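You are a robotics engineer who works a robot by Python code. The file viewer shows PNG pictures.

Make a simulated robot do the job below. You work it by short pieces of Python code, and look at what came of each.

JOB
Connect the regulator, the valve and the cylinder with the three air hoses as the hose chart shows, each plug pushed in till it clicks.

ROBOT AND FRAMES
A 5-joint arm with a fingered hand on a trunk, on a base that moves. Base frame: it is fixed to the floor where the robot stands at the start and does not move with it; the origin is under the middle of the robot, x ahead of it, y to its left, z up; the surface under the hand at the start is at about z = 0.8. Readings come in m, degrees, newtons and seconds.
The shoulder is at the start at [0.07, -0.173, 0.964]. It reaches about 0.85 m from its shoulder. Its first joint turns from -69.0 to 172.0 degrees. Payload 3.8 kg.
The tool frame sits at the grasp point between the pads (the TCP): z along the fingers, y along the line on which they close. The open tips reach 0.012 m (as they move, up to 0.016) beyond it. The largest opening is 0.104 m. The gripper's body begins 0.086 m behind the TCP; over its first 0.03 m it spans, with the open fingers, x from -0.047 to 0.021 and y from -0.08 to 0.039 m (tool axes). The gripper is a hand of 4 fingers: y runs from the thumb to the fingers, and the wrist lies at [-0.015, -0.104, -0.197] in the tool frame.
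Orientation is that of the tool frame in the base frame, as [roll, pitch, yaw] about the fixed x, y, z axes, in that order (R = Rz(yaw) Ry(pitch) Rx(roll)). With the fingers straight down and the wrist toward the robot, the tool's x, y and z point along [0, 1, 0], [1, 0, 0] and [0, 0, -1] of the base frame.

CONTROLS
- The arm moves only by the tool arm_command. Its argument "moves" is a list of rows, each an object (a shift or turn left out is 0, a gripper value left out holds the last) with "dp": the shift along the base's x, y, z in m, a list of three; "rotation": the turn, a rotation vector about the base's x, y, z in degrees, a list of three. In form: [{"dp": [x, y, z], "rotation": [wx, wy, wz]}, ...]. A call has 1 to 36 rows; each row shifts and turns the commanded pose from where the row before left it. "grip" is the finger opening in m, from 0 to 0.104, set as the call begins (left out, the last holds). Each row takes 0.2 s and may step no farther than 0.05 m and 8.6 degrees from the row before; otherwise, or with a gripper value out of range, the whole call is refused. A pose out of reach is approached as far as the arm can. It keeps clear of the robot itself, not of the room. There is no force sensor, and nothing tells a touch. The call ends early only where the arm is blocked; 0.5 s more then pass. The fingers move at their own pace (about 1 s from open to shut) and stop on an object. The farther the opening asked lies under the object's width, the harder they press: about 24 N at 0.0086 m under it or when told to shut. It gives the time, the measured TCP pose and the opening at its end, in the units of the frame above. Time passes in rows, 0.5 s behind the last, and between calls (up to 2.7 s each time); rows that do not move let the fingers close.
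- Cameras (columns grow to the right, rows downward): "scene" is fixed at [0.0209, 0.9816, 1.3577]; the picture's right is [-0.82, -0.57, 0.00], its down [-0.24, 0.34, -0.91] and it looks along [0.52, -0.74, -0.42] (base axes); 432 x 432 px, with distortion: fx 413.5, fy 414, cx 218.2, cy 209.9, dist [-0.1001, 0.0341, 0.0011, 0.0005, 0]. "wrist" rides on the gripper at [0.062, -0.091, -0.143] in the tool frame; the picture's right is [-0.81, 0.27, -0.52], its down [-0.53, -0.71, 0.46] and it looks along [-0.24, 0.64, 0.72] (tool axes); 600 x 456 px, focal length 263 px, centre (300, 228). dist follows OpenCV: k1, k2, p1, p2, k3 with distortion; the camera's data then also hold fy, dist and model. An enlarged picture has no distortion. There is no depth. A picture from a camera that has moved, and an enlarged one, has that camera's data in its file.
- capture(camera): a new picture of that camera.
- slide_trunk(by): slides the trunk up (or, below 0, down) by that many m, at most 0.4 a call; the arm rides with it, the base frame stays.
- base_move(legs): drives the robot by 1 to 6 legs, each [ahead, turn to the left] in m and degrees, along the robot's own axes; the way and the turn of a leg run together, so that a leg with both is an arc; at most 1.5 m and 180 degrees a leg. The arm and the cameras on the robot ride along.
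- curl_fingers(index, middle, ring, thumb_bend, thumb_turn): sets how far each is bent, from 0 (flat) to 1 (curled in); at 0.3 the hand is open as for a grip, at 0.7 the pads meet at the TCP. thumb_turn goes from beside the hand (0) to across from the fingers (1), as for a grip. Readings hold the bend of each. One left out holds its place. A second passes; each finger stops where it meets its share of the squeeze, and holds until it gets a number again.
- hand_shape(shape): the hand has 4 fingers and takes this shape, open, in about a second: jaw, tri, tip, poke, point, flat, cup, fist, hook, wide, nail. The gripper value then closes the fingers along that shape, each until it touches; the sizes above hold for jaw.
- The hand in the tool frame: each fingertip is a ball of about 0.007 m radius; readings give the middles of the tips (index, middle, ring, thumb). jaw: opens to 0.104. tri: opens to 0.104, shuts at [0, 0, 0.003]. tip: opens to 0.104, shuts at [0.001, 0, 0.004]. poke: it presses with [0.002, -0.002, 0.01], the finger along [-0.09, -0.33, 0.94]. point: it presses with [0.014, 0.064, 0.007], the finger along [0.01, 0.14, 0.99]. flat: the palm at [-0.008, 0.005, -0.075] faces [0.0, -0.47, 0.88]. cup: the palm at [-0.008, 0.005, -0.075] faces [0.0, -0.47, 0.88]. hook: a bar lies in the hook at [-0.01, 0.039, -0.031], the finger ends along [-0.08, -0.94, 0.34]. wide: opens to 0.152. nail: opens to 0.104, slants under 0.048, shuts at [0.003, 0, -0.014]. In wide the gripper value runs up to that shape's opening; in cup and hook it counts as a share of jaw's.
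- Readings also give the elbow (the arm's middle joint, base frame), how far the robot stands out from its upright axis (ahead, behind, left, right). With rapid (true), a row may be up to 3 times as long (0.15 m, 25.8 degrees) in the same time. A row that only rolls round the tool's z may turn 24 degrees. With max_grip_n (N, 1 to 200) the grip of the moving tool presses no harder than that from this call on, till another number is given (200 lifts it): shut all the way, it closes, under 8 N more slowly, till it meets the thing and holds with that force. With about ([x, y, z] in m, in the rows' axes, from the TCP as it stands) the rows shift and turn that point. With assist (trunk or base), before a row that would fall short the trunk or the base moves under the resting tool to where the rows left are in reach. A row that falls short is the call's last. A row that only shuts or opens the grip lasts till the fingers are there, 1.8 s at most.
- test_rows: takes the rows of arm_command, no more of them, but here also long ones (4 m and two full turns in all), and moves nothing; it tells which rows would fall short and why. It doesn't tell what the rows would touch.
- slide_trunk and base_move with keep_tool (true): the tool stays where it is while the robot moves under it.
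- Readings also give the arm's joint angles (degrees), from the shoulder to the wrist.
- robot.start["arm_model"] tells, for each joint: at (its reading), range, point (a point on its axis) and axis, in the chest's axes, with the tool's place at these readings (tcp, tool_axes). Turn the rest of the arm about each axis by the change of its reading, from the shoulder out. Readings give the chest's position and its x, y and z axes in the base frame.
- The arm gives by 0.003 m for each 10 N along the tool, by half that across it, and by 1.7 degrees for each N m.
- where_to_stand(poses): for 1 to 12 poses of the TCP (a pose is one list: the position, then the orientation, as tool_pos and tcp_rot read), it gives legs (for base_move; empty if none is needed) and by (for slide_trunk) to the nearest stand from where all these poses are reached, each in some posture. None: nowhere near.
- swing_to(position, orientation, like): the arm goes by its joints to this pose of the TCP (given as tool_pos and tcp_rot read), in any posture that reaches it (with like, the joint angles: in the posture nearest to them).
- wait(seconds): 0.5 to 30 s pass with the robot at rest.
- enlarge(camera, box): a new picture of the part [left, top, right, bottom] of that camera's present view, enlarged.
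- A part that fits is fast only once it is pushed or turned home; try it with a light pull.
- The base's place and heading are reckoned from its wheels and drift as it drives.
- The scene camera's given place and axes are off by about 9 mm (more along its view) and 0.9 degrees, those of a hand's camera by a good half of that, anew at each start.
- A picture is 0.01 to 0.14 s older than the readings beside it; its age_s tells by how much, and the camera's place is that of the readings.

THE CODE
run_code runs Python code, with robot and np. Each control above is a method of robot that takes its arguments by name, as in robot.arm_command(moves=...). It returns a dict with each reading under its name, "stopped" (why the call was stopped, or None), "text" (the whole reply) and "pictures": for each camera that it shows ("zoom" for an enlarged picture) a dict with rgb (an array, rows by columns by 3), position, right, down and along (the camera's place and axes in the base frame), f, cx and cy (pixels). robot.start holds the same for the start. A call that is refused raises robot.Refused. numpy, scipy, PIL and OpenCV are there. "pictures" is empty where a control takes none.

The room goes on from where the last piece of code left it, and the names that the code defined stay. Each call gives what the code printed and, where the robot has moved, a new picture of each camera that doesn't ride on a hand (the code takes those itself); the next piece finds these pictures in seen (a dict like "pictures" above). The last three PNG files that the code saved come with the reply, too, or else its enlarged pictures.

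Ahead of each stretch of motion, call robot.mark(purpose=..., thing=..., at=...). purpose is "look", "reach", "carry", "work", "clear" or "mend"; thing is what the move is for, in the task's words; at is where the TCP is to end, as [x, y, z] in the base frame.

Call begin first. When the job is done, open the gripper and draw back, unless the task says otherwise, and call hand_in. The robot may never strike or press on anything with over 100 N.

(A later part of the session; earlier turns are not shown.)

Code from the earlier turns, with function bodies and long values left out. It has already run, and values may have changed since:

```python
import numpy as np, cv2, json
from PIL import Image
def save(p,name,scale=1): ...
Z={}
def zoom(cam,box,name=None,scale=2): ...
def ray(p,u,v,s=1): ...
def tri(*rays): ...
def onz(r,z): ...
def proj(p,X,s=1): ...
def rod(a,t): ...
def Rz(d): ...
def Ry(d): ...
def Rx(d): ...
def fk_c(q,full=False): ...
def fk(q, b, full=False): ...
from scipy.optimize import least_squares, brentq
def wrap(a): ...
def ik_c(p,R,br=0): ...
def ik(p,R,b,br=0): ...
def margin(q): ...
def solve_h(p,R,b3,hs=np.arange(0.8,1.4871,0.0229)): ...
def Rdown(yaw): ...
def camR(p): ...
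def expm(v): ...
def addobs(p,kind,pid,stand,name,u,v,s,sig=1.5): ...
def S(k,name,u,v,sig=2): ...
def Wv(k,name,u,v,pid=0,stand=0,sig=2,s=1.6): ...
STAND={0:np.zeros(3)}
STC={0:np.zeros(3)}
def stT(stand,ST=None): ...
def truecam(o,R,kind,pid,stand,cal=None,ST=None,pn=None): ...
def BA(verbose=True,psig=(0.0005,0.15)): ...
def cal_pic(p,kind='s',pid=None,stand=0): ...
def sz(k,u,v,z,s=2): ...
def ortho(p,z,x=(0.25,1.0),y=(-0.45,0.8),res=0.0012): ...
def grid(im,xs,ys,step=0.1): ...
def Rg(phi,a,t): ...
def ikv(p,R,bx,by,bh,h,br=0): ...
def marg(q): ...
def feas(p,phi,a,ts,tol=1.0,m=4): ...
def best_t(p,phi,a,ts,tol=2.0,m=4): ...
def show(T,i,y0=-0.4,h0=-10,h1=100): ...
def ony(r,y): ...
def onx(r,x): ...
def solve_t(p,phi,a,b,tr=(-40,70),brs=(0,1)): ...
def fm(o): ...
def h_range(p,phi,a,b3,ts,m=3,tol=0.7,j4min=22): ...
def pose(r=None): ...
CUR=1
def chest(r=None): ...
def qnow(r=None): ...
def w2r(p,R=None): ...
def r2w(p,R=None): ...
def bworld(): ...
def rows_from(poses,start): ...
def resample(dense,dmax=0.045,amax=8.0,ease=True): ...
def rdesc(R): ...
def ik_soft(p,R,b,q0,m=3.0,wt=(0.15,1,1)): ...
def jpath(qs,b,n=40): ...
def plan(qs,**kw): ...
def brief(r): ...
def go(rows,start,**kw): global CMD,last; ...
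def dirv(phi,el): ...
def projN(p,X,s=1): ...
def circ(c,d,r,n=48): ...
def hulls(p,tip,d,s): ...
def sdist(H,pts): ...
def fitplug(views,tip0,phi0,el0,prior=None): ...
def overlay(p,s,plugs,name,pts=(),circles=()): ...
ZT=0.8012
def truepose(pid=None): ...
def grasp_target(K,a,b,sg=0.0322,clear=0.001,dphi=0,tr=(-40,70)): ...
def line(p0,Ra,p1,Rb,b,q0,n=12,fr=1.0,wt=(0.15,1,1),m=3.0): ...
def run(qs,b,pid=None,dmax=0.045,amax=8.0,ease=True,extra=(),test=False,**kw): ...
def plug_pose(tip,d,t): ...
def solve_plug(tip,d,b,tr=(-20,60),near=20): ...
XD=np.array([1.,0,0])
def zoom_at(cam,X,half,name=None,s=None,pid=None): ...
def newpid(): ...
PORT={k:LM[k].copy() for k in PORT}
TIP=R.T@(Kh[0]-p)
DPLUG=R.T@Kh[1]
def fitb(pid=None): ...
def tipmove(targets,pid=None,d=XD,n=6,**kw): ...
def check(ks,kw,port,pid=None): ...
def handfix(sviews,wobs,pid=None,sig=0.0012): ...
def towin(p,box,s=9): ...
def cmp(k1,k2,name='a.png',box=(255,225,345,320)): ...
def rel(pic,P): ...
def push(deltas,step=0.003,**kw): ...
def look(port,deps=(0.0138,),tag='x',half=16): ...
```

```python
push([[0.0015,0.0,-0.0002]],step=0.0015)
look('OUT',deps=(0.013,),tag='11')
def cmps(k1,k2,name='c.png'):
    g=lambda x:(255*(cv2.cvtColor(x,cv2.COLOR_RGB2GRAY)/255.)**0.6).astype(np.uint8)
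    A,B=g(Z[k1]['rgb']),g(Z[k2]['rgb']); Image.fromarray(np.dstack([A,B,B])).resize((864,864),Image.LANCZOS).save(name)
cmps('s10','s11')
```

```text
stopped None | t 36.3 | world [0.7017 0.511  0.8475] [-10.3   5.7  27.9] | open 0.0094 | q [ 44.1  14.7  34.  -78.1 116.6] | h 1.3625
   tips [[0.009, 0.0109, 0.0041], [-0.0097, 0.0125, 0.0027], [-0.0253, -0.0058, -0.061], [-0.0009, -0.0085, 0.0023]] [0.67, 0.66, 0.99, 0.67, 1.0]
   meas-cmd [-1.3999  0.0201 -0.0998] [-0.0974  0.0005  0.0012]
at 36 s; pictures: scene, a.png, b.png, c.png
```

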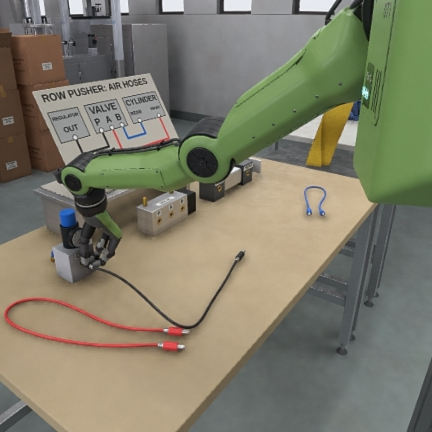

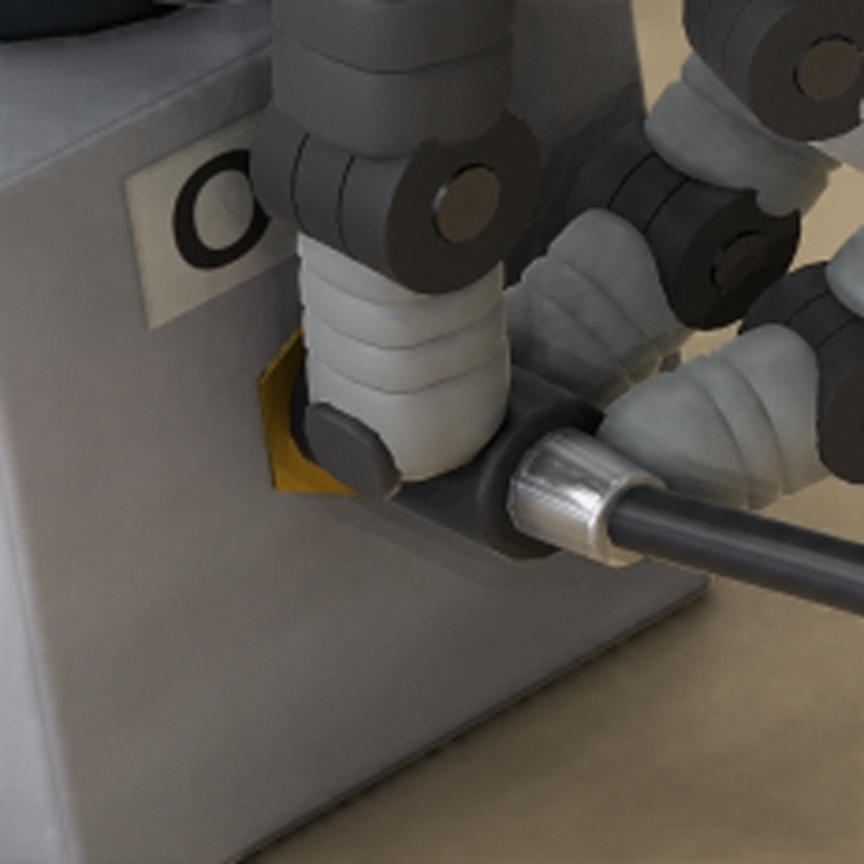

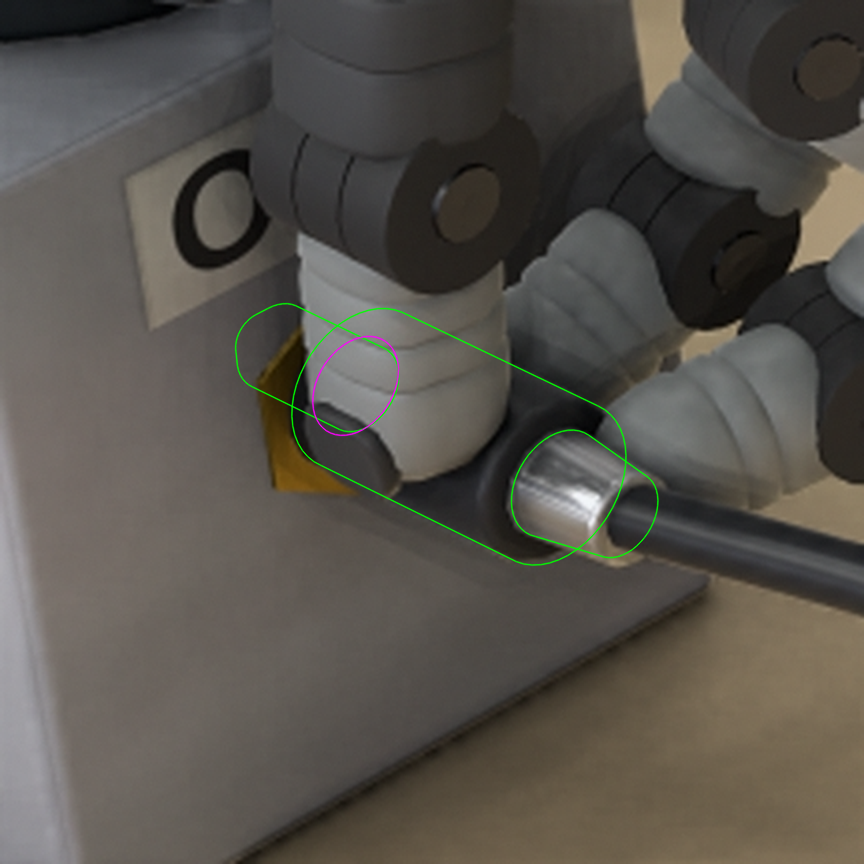

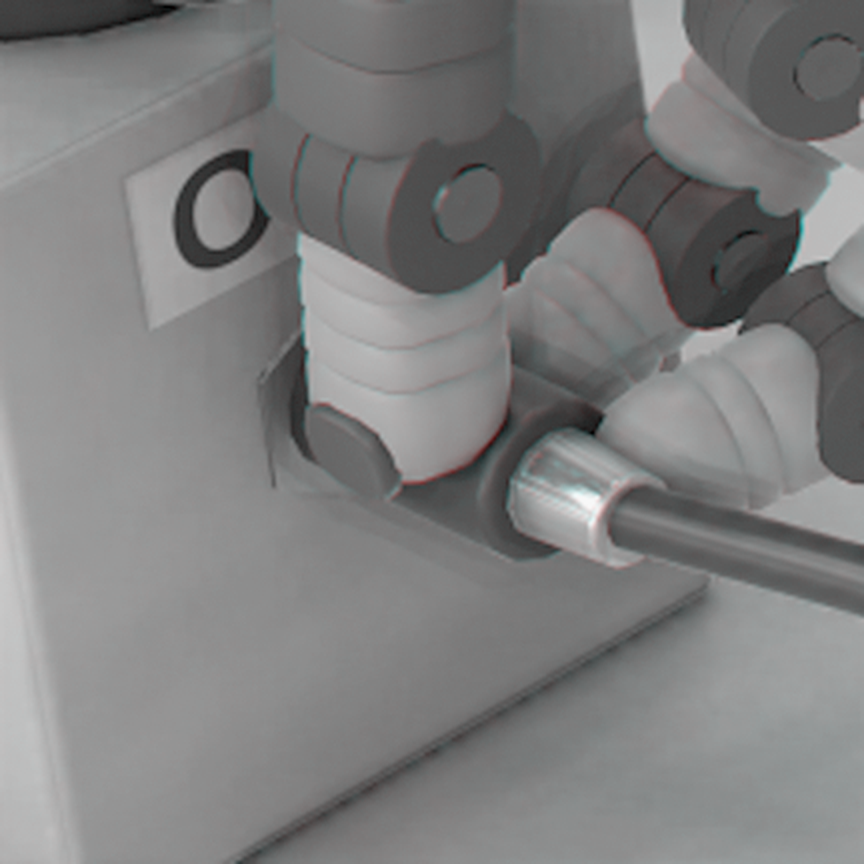

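```python
push([[-0.0105,0.0,0.0]],step=0.004)
look('OUT',deps=(0.013,),tag='12')
cmps('s11','s12')
```

```text
stopped None | t 37.9 | world [0.6988 0.5122 0.8476] [-10.3   6.6  27.8] | open 0.0089 | q [ 40.8  14.6  40.6 -80.5 117.4] | h 1.3637
   tips [[0.0086, 0.0118, 0.0041], [-0.0088, 0.0117, 0.0032], [-0.0253, -0.0058, -0.061], [0.0007, -0.0095, 0.0022]] [0.66, 0.67, 0.99, 0.67, 1.0]
   meas-cmd [7.5995 1.1784 0.0991] [ 0.261  -0.8689 -0.0131]
at 38 s; pictures: scene, a.png, b.png, c.png
```

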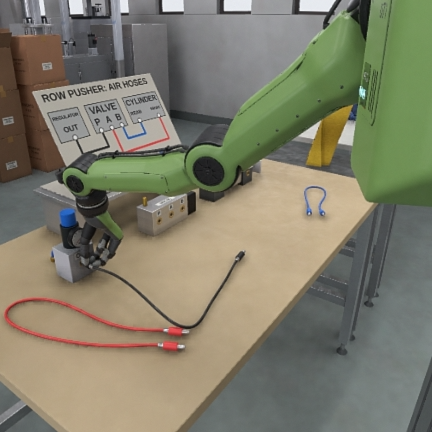

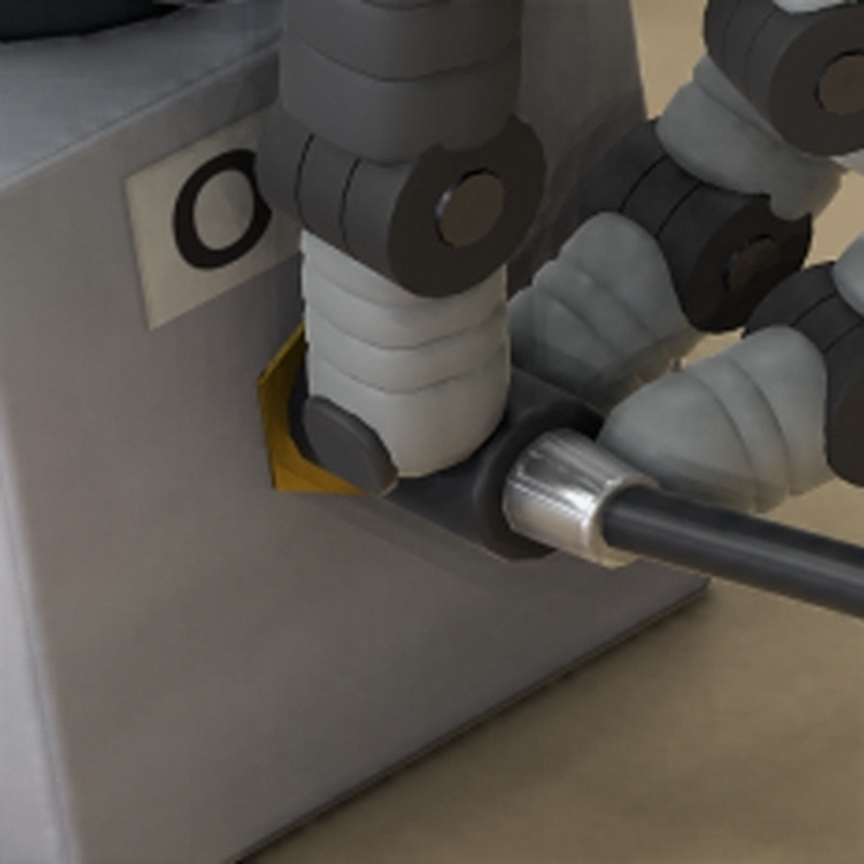

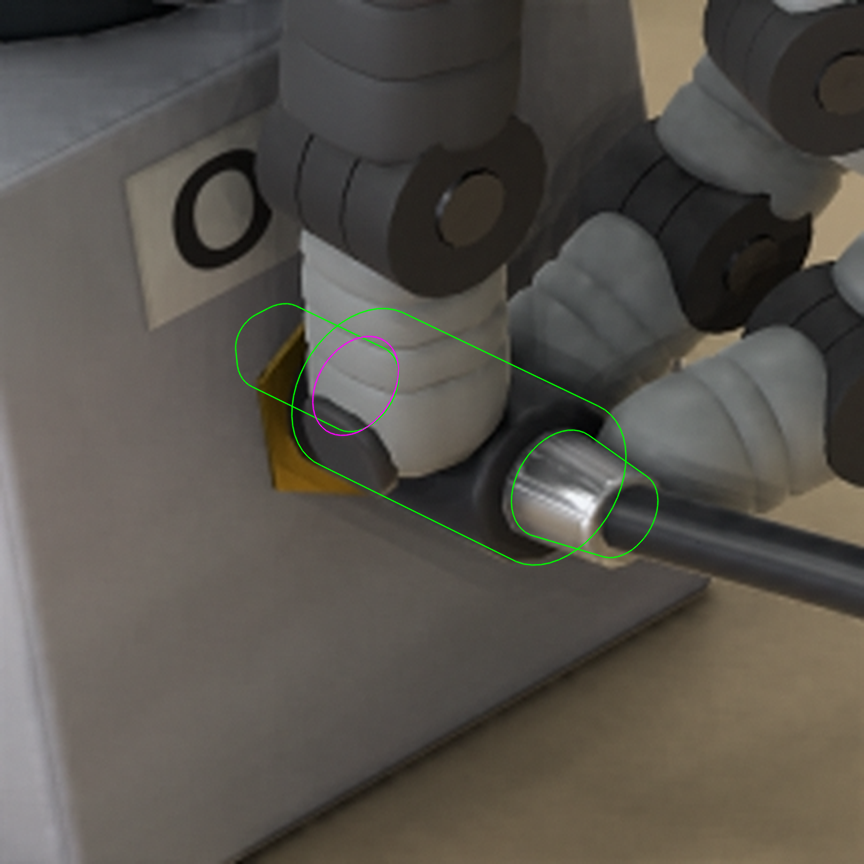

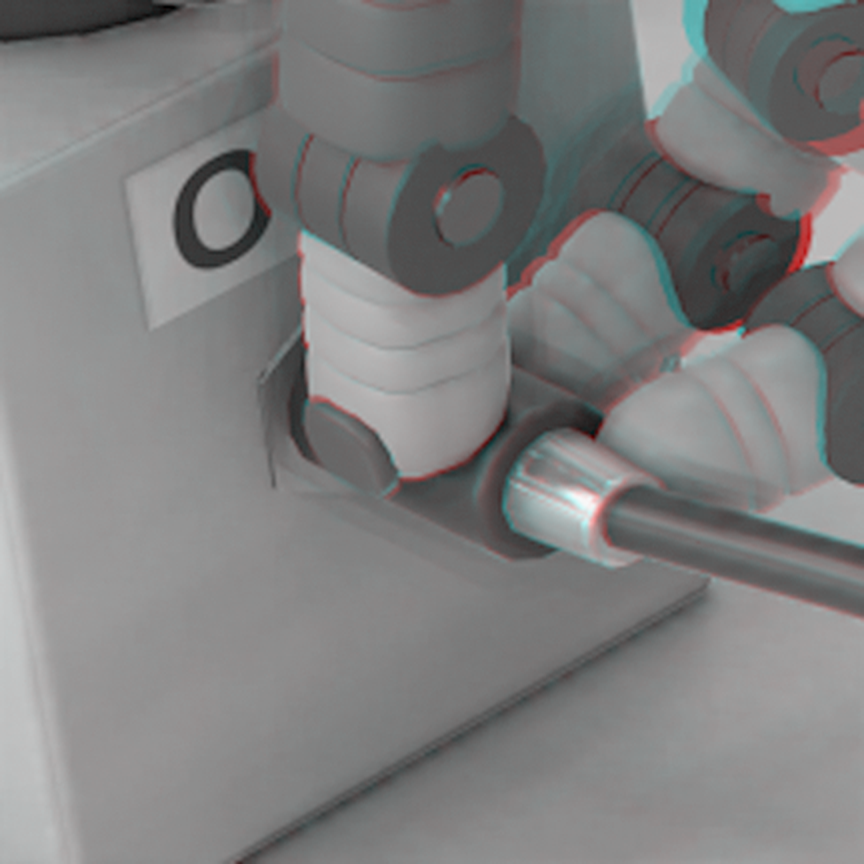

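```python
push([[-0.003,0.0,0.0]],step=0.003)
look('OUT',deps=(0.013,),tag='13')
cmps('s12','s13')
```

```text
stopped None | t 38.6 | world [0.6971 0.5112 0.8505] [-10.2   6.7  27.7] | open 0.0087 | q [ 39.9  14.6  42.5 -81.5 117.6] | h 1.3637
   tips [[0.0086, 0.0118, 0.0041], [-0.0088, 0.0117, 0.0032], [-0.0253, -0.0058, -0.061], [0.0007, -0.0095, 0.0022]] [0.66, 0.67, 0.99, 0.67, 1.0]
   meas-cmd [ 1.2999 -1.0307  2.8998] [-0.0003 -0.0806  0.0888]
at 39 s; pictures: scene, a.png, b.png, c.png
```

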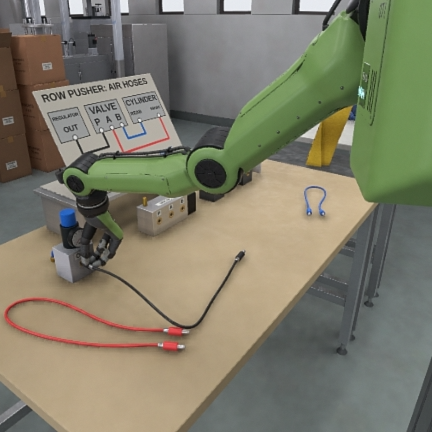

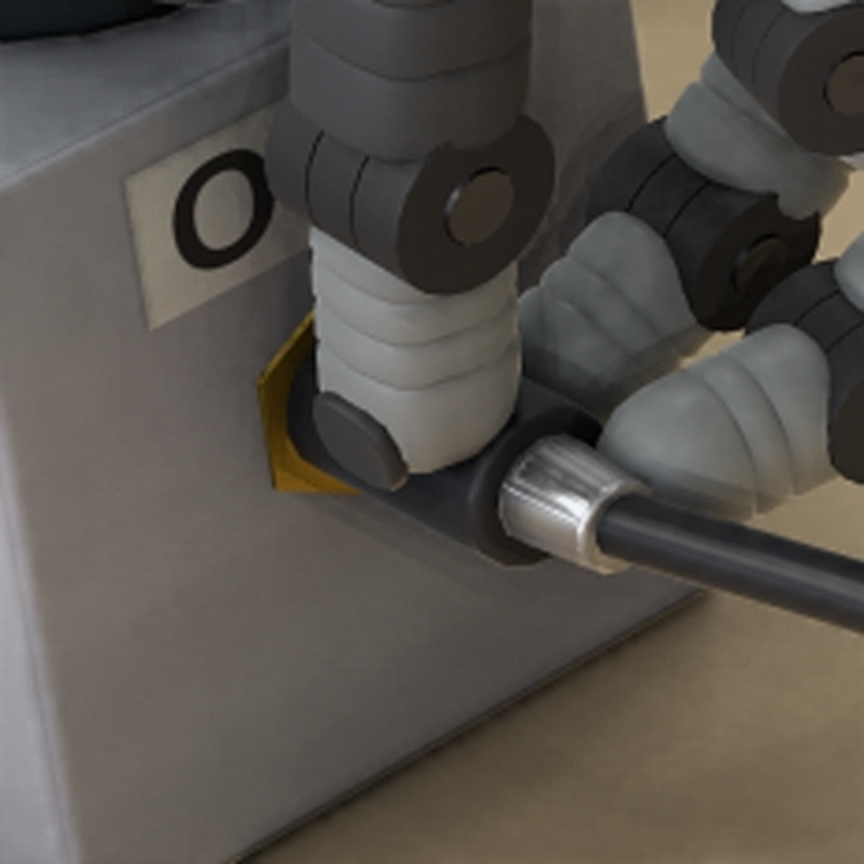

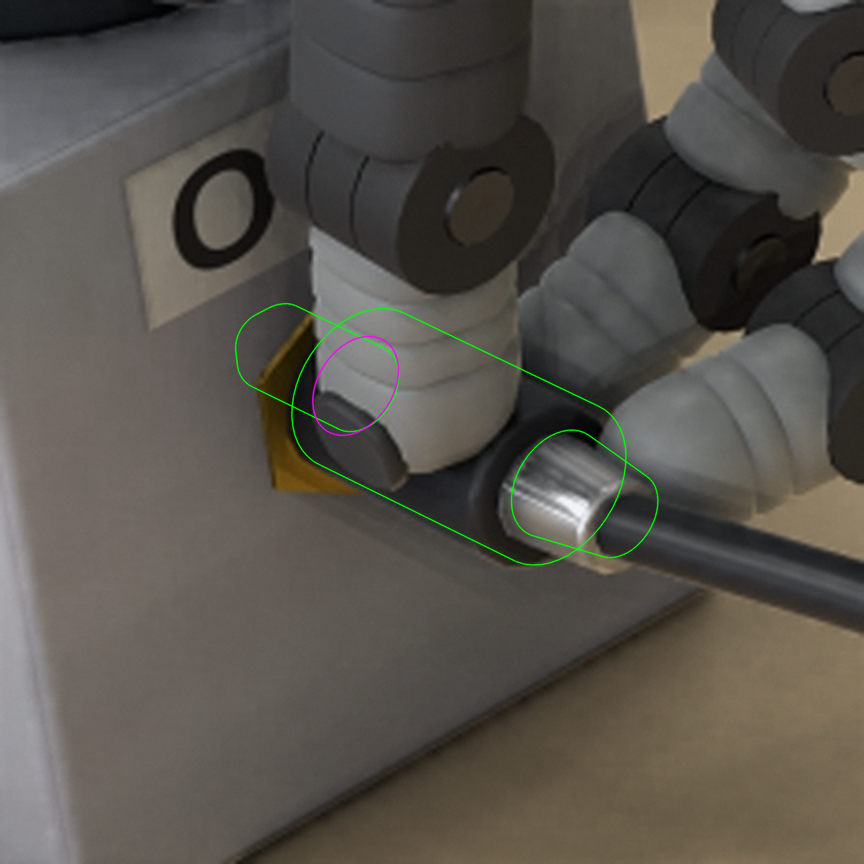

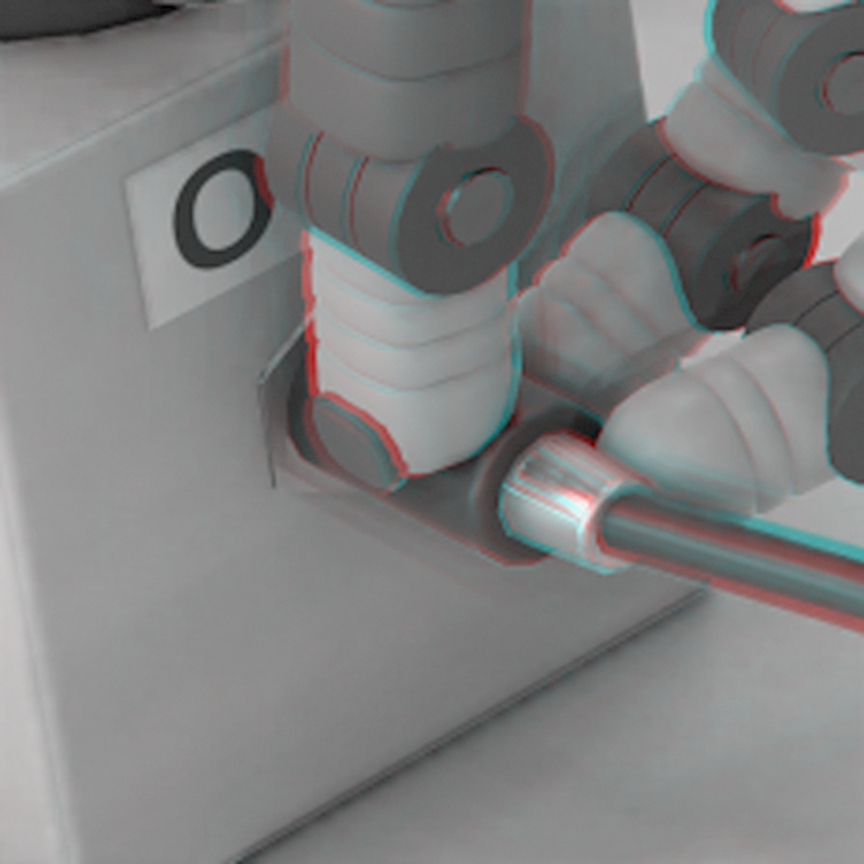

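```python
Z['k2']=zoom('scene',[222,238,258,274],'a.png',2)
Z['rk']=zoom('scene',[150,305,222,365],'b.png',2)
print(Z['rk']['rgb'].shape)
Image.fromarray(grid(*ortho(cal_pic(robot.capture(camera='scene')['pictures']['scene']),ZT+0.004))).save('c.png')
```

```text
(432, 432, 3)
at 39 s; pictures: a.png, b.png, c.png
```

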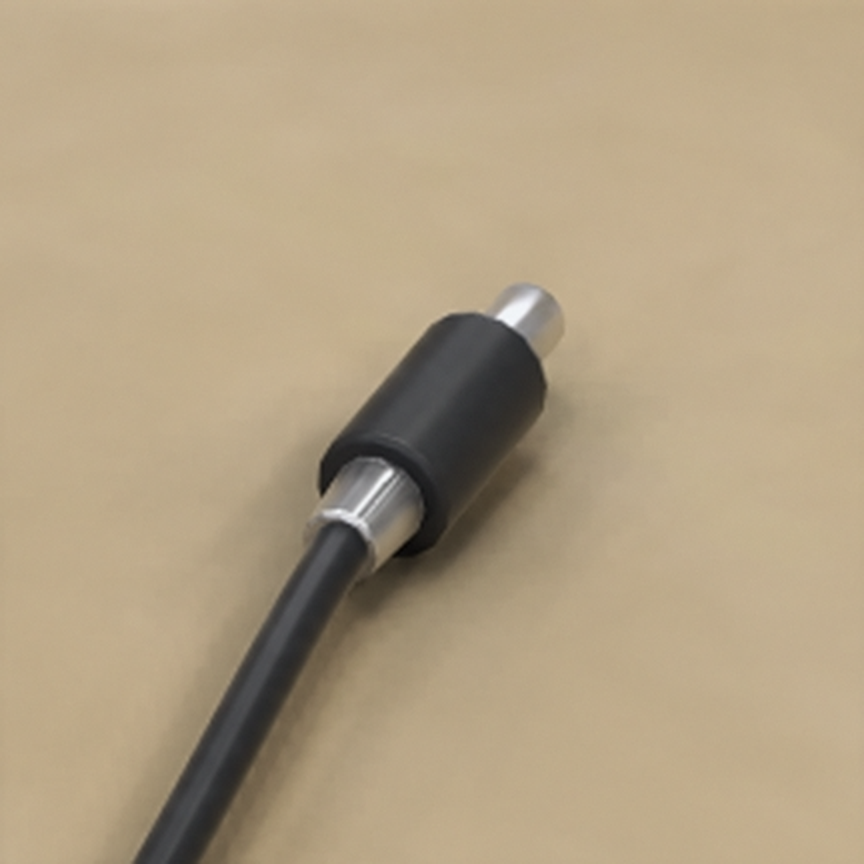

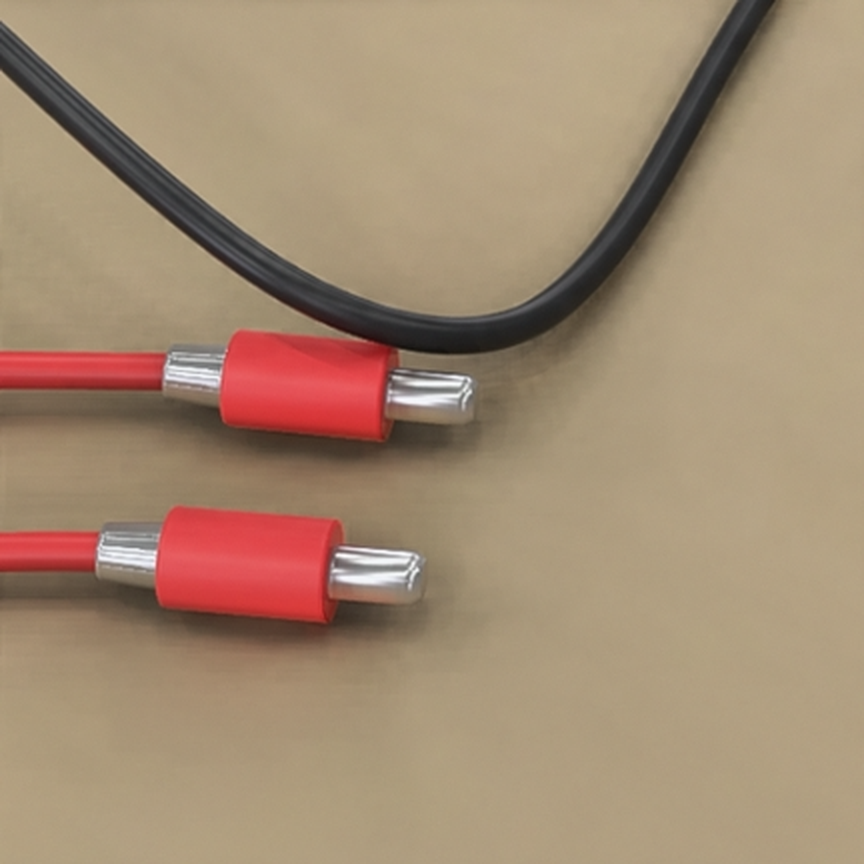

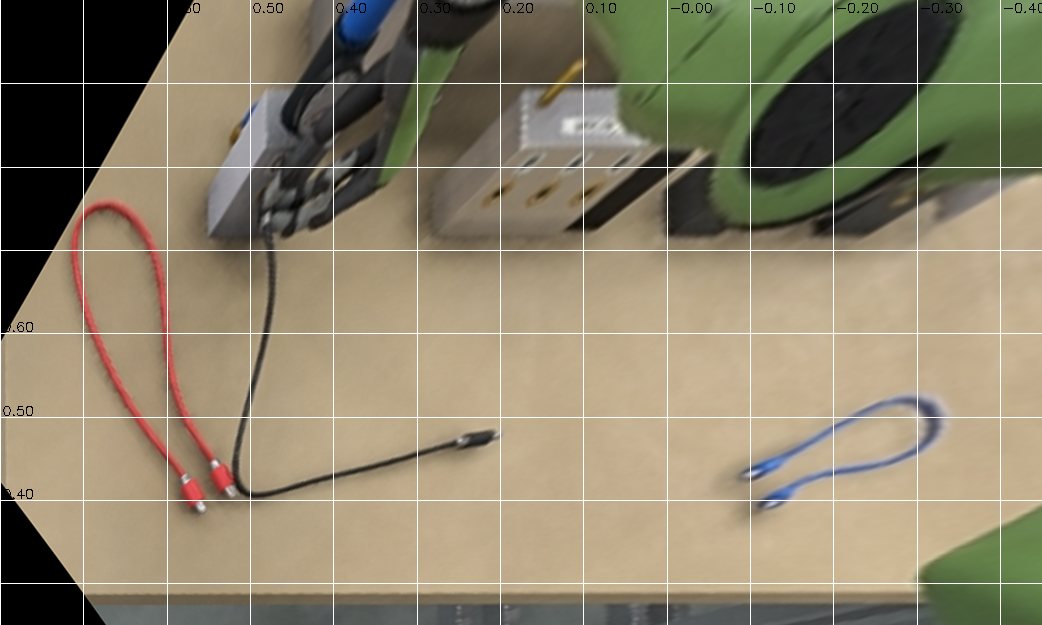

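```python
def ontable(tip,d): return [(tip[2]-d[2]*0.0396-ZT-0.0073)/0.0005,(d[2]-0.05)/0.08]
ps=cal_pic(Z['k2'])
K2=fitplug([(ps,2,dict(body=[(325,456),(380,386),(432,322),(475,312),(547,390),(490,470),(438,543),(410,556)],nip=[(500,294),(527,283),(565,320),(545,358)],fer=[(306,535),(385,562)]))],sz('k2',533,313,0.81),-78,2,prior=ontable)
overlay(ps,2,[K2],'a.png')
c2=K2[0]-K2[1]*0.033; ph2=np.degrees(np.arctan2(K2[1][1],K2[1][0]))
BX,BY,BH,HH=np.meshgrid(np.arange(-0.10,0.101,0.05),np.arange(-0.1,0.86,0.05),np.arange(-20,121,5.),np.arange(1.0,1.481,0.02),indexing='ij')
for a in (4,10):
    Tk=best_t(c2+[0,0,0.005],ph2,a,[0,-3,3,-6,6],tol=3,m=2); print('a',a)
    for i in (1,2,3):
        print('x',BX[i,0,0,0].round(2),[(round(BY[0,j,0,0],2),int(BH[0,0,k,0]),int(Tk[i,j,k])) for j in range(Tk.shape[1]) for k in range(Tk.shape[2]) if np.isfinite(Tk[i,j,k]) and abs(Tk[i,j,k])<=3])
```

```text
tip [0.4726 0.2104 0.8114] phi,el [-83.0871   4.2367] sd [0.62 0.96 0.8  0.53 0.95] rms mm 0.23
a 4
x -0.05 [(np.float64(-0.1), 75, 0), (np.float64(-0.1), 80, 0), (np.float64(-0.05), 70, 0), (np.float64(0.0), 65, 0), (np.float64(0.2), 15, 3), (np.float64(0.25), 15, 3), (np.float64(0.55), 5, 3), (np.float64(0.55), 10, 0), (np.float64(0.6), 5, 3), (np.float64(0.6), 10, 0)]
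x 0.0 [(np.float64(-0.1), 75, 0), (np.float64(-0.1), 80, 0), (np.float64(-0.05), 70, 0), (np.float64(-0.05), 75, -3), (np.float64(0.0), 65, 0), (np.float64(0.05), 20, 3), (np.float64(0.1), 20, 3), (np.float64(0.15), 15, 0), (np.float64(0.15), 20, 0), (np.float64(0.2), 15, 0), (np.float64(0.2), 20, 3), (np.float64(0.25), 15, 0), (np.float64(0.3), 10, 0), (np.float64(0.55), 5, 0), (np.float64(0.55), 10, -3), (np.float64(0.6), 0, 3), (np.float64(0.6), 5, 0), (np.float64(0.65), 0, 3), (np.float64(0.65), 5, 0), (np.float64(0.7), 0, 3), (np.float64(0.7), 5, 0), (np.float64(0.75), 0, 3), (np.float64(0.75), 5, 0), (np.float64(0.75), 10, -3), (np.float64(0.8), 5, 3)]
x 0.05 [(np.float64(-0.1), 75, 0), (np.float64(-0.1), 80, 0), (np.float64(-0.1), 85, -3), (np.float64(-0.05), 70, 0), (np.float64(-0.05), 75, 0), (np.float64(0.0), 25, 3), (np.float64(0.0), 65, -3), (np.float64(0.0), 70, -3), (np.float64(0.05), 20, 0), (np.float64(0.05), 25, 3), (np.float64(0.1), 15, 0), (np.float64(0.1), 20, 0), (np.float64(0.1), 25, 3), (np.float64(0.15), 15, 0), (np.float64(0.15), 20, 0), (np.float64(0.2), 15, 0), (np.float64(0.2), 20, 0), (np.float64(0.25), 15, 0), (np.float64(0.25), 20, 3), (np.float64(0.3), 15, 0), (np.float64(0.55), 0, 3), (np.float64(0.55), 5, 0), (np.float64(0.6), 0, 0), (np.float64(0.6), 5, 0), (np.float64(0.65), -5, 3), (np.float64(0.65), 0, 0), (np.float64(0.65), 5, -3), (np.float64(0.7), -5, 3), (np.float64(0.7), 0, 0), (np.float64(0.75), -5, 3), (np.float64(0.75), 0, 0), (np.float64(0.8), -5, 3), (np.float64(0.8), 0, 0), (np.float64(0.85), 0, 3)]
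a 10
x -0.05 [(np.float64(-0.1), 75, 0), (np.float64(-0.05), 70, 0), (np.float64(0.15), 25, 3), (np.float64(0.2), 20, 3), (np.float64(0.2), 25, 3), (np.float64(0.25), 20, 3), (np.float64(0.3), 20, 3), (np.float64(0.6), 10, 0), (np.float64(0.65), 10, 0), (np.float64(0.65), 15, -3), (np.float64(0.7), 10, 0), (np.float64(0.7), 15, -3), (np.float64(0.75), 10, 3), (np.float64(0.75), 15, 0), (np.float64(0.8), 15, 3)]
x 0.0 [(np.float64(-0.1), 75, 0), (np.float64(-0.1), 80, -3), (np.float64(-0.05), 70, -3), (np.float64(-0.05), 75, -3), (np.float64(0.1), 20, 3), (np.float64(0.1), 25, 3), (np.float64(0.15), 25, 3), (np.float64(0.2), 20, 0), (np.float64(0.2), 25, 0), (np.float64(0.25), 20, 0), (np.float64(0.3), 20, 0), (np.float64(0.35), 15, 0), (np.float64(0.35), 20, 0), (np.float64(0.6), 5, 3), (np.float64(0.6), 10, 0), (np.float64(0.65), 5, 0), (np.float64(0.65), 10, 0), (np.float64(0.7), 5, 0), (np.float64(0.7), 10, -3), (np.float64(0.75), 5, 0), (np.float64(0.75), 10, -3), (np.float64(0.8), 5, 3), (np.float64(0.8), 10, 0), (np.float64(0.85), 10, 3), (np.float64(0.85), 15, 0)]
x 0.05 [(np.float64(-0.1), 80, 0), (np.float64(-0.05), 75, 0), (np.float64(0.0), 70, 0), (np.float64(0.05), 25, 3), (np.float64(0.05), 30, 3), (np.float64(0.1), 25, 0), (np.float64(0.1), 30, 3), (np.float64(0.15), 20, -3), (np.float64(0.15), 25, 0), (np.float64(0.15), 30, 3), (np.float64(0.2), 20, 0), (np.float64(0.2), 25, 0), (np.float64(0.25), 20, 0), (np.float64(0.25), 25, 3), (np.float64(0.3), 20, 0), (np.float64(0.35), 15, 0), (np.float64(0.35), 20, 0), (np.float64(0.6), 5, 0), (np.float64(0.6), 10, 0), (np.float64(0.65), 0, 3), (np.float64(0.65), 5, 0), (np.float64(0.7), 0, 0), (np.float64(0.7), 5, 0), (np.float64(0.75), 0, 0), (np.float64(0.75), 5, 0), (np.float64(0.8), 0, 0), (np.float64(0.8), 5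, 0), (np.float64(0.85), 0, 3), (np.float64(0.85), 5, 0)]
at 39 s; pictures: a.png
```

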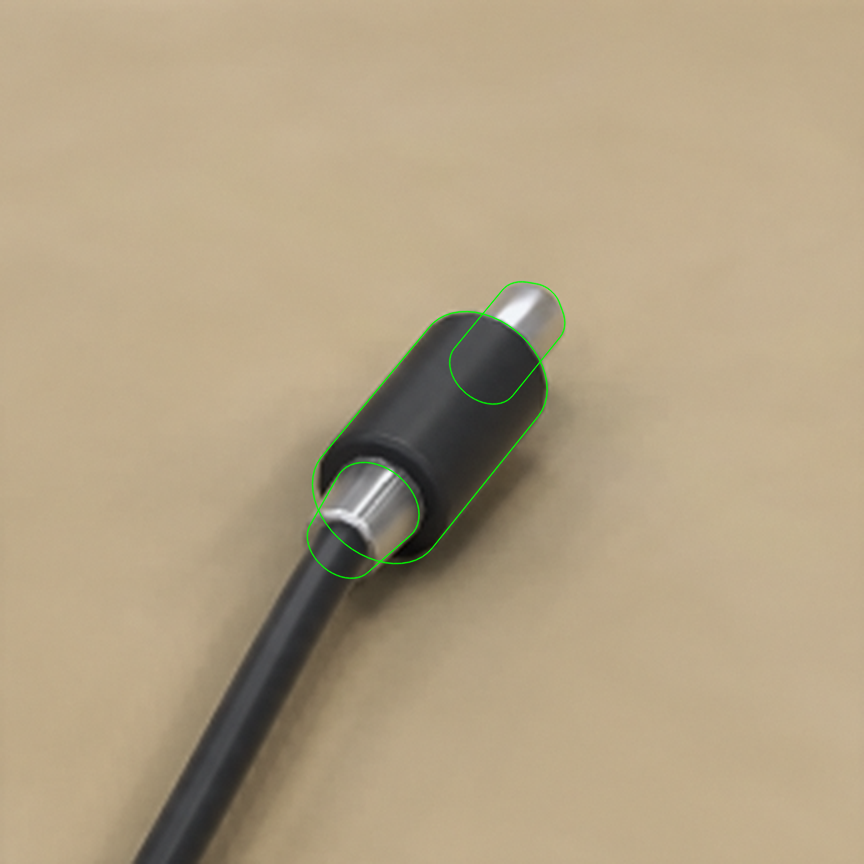

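```python
b0=bworld()
for hd in (4,8,12):
  for h in (1.364,1.40,1.44):
    for a,dph in ((7,0),(7,5),(10,5),(10,9)):
        o=solve_t(c2+[0,0,0.005],ph2+dph,a,[b0[0],b0[1],hd,h],tr=(-24,24),brs=(0,))
        if o: print(hd,h,a,dph,fm(o))
```

```text
4 1.364 7 0 t  6.4 q[  28   13   53 -111  170]
4 1.364 7 5 t 10.5 q[  23   14   62 -110  167]
4 1.364 10 5 t 15.9 q[  19   14   70 -108  170]
4 1.364 10 9 t 17.9 q[  16   14   73 -106  167]
4 1.4 7 0 t  8.5 q[  29   13   45 -102  171]
4 1.4 7 5 t 12.3 q[  24   13   55 -101  167]
4 1.4 10 5 t 17.9 q[ 18  13  63 -99 171]
4 1.4 10 9 t 19.7 q[ 16  13  67 -98 167]
4 1.44 7 5 t 14.8 q[ 25  12  44 -90 168]
4 1.44 10 5 t 20.6 q[ 19  12  54 -88 171]
4 1.44 10 9 t 22.1 q[ 17  13  58 -87 168]
8 1.364 7 0 t -2.0 q[  33   16   40 -112  170]
8 1.364 7 5 t  2.1 q[  27   16   52 -113  167]
8 1.364 10 5 t  6.6 q[  23   16   60 -112  170]
8 1.364 10 9 t  9.3 q[  19   17   66 -111  167]
8 1.4 7 0 t  0.9 q[  35   15   29 -100  171]
8 1.4 7 5 t  4.3 q[  28   15   43 -103  167]
8 1.4 10 5 t  8.8 q[  23   15   53 -103  171]
8 1.4 10 9 t 11.4 q[  19   16   59 -102  168]
8 1.44 10 5 t 11.8 q[ 24  15  43 -92 171]
8 1.44 10 9 t 14.1 q[ 21  15  50 -91 169]
12 1.364 7 5 t -5.2 q[  31   19   40 -113  166]
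12 1.364 10 5 t -1.8 q[  27   19   49 -114  169]
12 1.364 10 9 t  1.2 q[  22   19   57 -114  167]
12 1.4 7 5 t -2.2 q[  33   18   30 -102  167]
12 1.4 10 5 t  0.8 q[  28   18   41 -104  170]
12 1.4 10 9 t  3.5 q[  23   18   49 -105  168]
12 1.44 10 5 t  4.7 q[ 30  17  29 -91 171]
12 1.44 10 9 t  6.7 q[ 25  17  39 -93 169]
at 39 s; pictures: none, as the robot has not moved
```

```python
b0=bworld(); bn=np.array([b0[0],b0[1],10.5,1.39])
g=grasp_target(K2,9,bn,sg=0.0328,clear=0.0003,dphi=5,tr=(-24,24)); print(g[0],g[2].round(1),g[3],g[4])
qpre=ik_soft(g[0]+[0,0,0.045],g[1],bn,g[2],wt=(1,1,1)); print(qpre,rdesc(fk(qpre,bn)[1]))
p,R=truepose(); q0=ik(p,R,b0)[0]
qa=ik_soft(p+[-0.014,-0.008,0.022],R,b0,q0); qb=ik_soft(p+[-0.05,-0.025,0.045],Rz(-8)@R,b0,qa)
qs=jpath([q0,qa,qb,qpre],b0)
for q in qs[::12]+[qs[-1]]: print(q.round(),fk(q,b0)[0],np.round(rdesc(fk(q,b0)[1])))
```

```text
[0.4684 0.2434 0.8142] [  27.2   17.1   45.  -106.9  169.1] 1.5095892634357306 0.00142795182597788
[  41.9296   18.4396   22.8858 -112.      167.2952] (np.float64(-83.19555962877975), np.float64(4.40572928239418), np.float64(-10.046989159004855))
[ 40.  15.  43. -82. 118.] [0.6977 0.51   0.8507] [-10.   7.  27.]
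[ 36.  15.  52. -88. 118.] [0.6895 0.5059 0.8658] [-10.   7.  27.]
[ 33.  16.  60. -94. 119.] [0.6753 0.5003 0.8788] [-11.   7.  26.]
[  29.   16.   70. -100.  123.] [0.6559 0.4926 0.8915] [-14.   7.  25.]
[  28.   17.   72. -104.  128.] [0.6453 0.4833 0.8954] [-19.   7.  24.]
[  28.   17.   71. -106.  133.] [0.6381 0.4716 0.8913] [-25.   6.  22.]
[  29.   17.   67. -108.  139.] [0.6289 0.457  0.8819] [-32.   5.  19.]
[  30.   18.   61. -110.  145.] [0.6165 0.4394 0.8682] [-40.   3.  15.]
[  33.   18.   52. -111.  152.] [0.5987 0.4195 0.8522] [-49.   2.   8.]
[  37.   18.   39. -112.  160.] [0.5713 0.3988 0.8381] [-58.   3.  -0.]
[  42.   18.   23. -112.  167.] [0.5334 0.3819 0.8328] [-67.   4. -10.]
at 39 s; pictures: none, as the robot has not moved
```

```python
for hd,a in ((9,8),(9.5,8.5),(10,8),(10,9)):
    bn=np.array([b0[0],b0[1],hd,b0[3]]); g=grasp_target(K2,a,bn,sg=0.0328,clear=0.0003,dphi=5,tr=(-24,24)); print(hd,a,g[0],g[2].round(1),g[3],g[4])
bn=np.array([b0[0],b0[1],9.5,b0[3]]); g=grasp_target(K2,8.5,bn,sg=0.0328,clear=0.0003,dphi=5,tr=(-24,24))
def hover(g,b,dz,j6=None,back=0):
    q=g[2].copy()
    if j6 is not None: q[3]=j6
    f=lambda x: (fk(np.r_[x,q[3:]],b)[0]-(g[0]+[0,0,dz]))*1000
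    s=least_squares(f,q[:3]); return np.r_[s.x,q[3:]]
for j6 in (-112,-108):
    qpre=hover(g,bn,0.045,j6); print(qpre,rdesc(fk(qpre,bn)[1]))
qpre=hover(g,bn,0.045,-111)
qs=jpath([q0,qa,qb,qpre],b0)
for q in qs[::12]+[qs[-1]]: print(q.round(),fk(q,b0)[0],np.round(rdesc(fk(q,b0)[1])))
```

```text
9 8 [0.4684 0.2433 0.814 ] [  26.5   16.9   52.3 -113.3  167.6] 1.4399213548587104 0.0012508682923442205
9.5 8.5 [0.4684 0.2434 0.814 ] [  26.3   17.2   52.3 -113.4  168. ] 1.134466656168217 0.0012151557315533967
10 8 [0.4686 0.2434 0.8134] [  27.5   17.5   49.3 -113.4  167.5] -0.46645528367849864 0.0006059827388250616
10 9 [0.4685 0.2434 0.8139] [  26.    17.5   52.4 -113.6  168.5] 0.826233529275736 0.0011783015690048915
[   7.54     19.9855   91.1503 -112.      168.0444] (np.float64(-71.05706766111138), np.float64(16.757089613283444), np.float64(19.43194531036073))
[   4.1449   20.5716   95.1207 -108.      168.0444] (np.float64(-69.59061286502227), np.float64(18.327805764906337), np.float64(23.073505908305943))
[ 40.  15.  43. -82. 118.] [0.6977 0.51   0.8507] [-10.   7.  27.]
[ 37.  15.  51. -87. 118.] [0.691  0.5065 0.8638] [-10.   7.  27.]
[ 34.  16.  58. -92. 118.] [0.6803 0.5021 0.8751] [-10.   7.  26.]
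[ 32.  16.  65. -97. 121.] [0.6666 0.4967 0.8871] [-13.   7.  25.]
[  29.   16.   71. -102.  125.] [0.6517 0.4892 0.8951] [-17.   7.  24.]
[  26.   17.   76. -104.  130.] [0.6368 0.4788 0.8947] [-21.   8.  24.]
[  22.   17.   80. -107.  136.] [0.6204 0.4663 0.8922] [-26.   9.  23.]
[  19.   18.   84. -108.  143.] [0.6022 0.4514 0.8875] [-32.  11.  22.]
[  15.   19.   88. -110.  150.] [0.5819 0.4338 0.8803] [-39.  12.  22.]
[  11.   19.   90. -111.  159.] [0.5593 0.4132 0.8705] [-46.  15.  21.]
[   7.   20.   92. -111.  168.] [0.5362 0.3911 0.859 ] [-54.  17.  20.]
at 39 s; pictures: none, as the robot has not moved
```

```python
def run(qs,b,pid=None,dmax=0.045,amax=8.0,ease=True,pre=(),extra=(),test=False,**kw):
    dense=[truepose(pid)]+[fk(q,b) for q in qs[1:]]
    ps=resample(dense,dmax,amax,ease); Rs,_=stT(CUR)
    rows=list(pre)+rows_from([(Rs.T@p,Rs.T@R) for p,R in ps],(Rs.T@dense[0][0],Rs.T@dense[0][1]))+list(extra)
    tr=robot.test_rows(moves=rows)['text']; print(len(rows),'rows:',tr.split('\n')[0])
    if test or not tr.startswith('every'): return None
    return go(rows,pose(),**kw)
def newstand():
    """new drift parameters that start from the present ones"""
    global CUR
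    c=chest(); cw=r2w([c[0],c[1],0]); old=STAND[CUR]; CUR=max(STAND)+1
    STC[CUR]=np.array([c[0],c[1],0]); STAND[CUR]=np.array([cw[0]-c[0],cw[1]-c[1],old[2]])
qpre=hover(g,bn,0.038,-112)
qs=jpath([q0,qa,qb,qpre],b0)
robot.mark(purpose='clear',thing='black hose, first plug',at=[float(x) for x in w2r(fk(qpre,b0)[0])])
r=run(qs,b0,dmax=0.03,amax=7,pre=[{}],grip=0.028)
if r and not r['stopped']:
    robot.mark(purpose='reach',thing='black hose, second plug',at=[float(x) for x in w2r(g[0])])
    last=robot.base_move(legs=[[0,9.5-b0[2]]]); brief(last); newstand(); print(bworld())
    Z['s14']=zoom_at('scene',K2[0]-K2[1]*0.025+[0,0,0.02],32,'a.png')
    Z['w14']=zoom_at('wrist',K2[0]-K2[1]*0.025,55,'b.png')
    Z['w14f']=robot.capture(camera='wrist')['pictures']['wrist']; save(Z['w14f'],'c.png',1.5)
```

```text
11 rows: every row is in reach
stopped None | t 42.0 | world [0.5355 0.3919 0.8492] [-54.9  15.4  18.1] | open 0.0288 | q [   9.1   19.3   87.5 -111.9  167.8] | h 1.3637
   tips [[0.0094, 0.0208, 0.0036], [-0.0091, 0.0209, 0.0036], [-0.025, -0.0072, -0.0561], [-0.0003, -0.0218, 0.0029]] [0.59, 0.59, 0.95, 0.58, 1.0]
   meas-cmd [-0.6966  0.7914 -2.7734] [ 0.4316  0.4121 -0.1855]
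stopped None | t 43.5 | world [0.4694 0.2477 0.8494] [-71.4  15.5  17.9] | open 0.0288 | q [   9.3   19.2   87.4 -111.9  167.7] | h 1.3629
   tips [[0.0094, 0.0208, 0.0036], [-0.0091, 0.0209, 0.0036], [-0.025, -0.0072, -0.0561], [-0.0003, -0.0218, 0.0029]] [0.59, 0.59, 0.95, 0.58, 1.0]
[0.0014 0.5465 9.5211 1.3629]
at 44 s; pictures: scene, a.png, b.png, c.png
```

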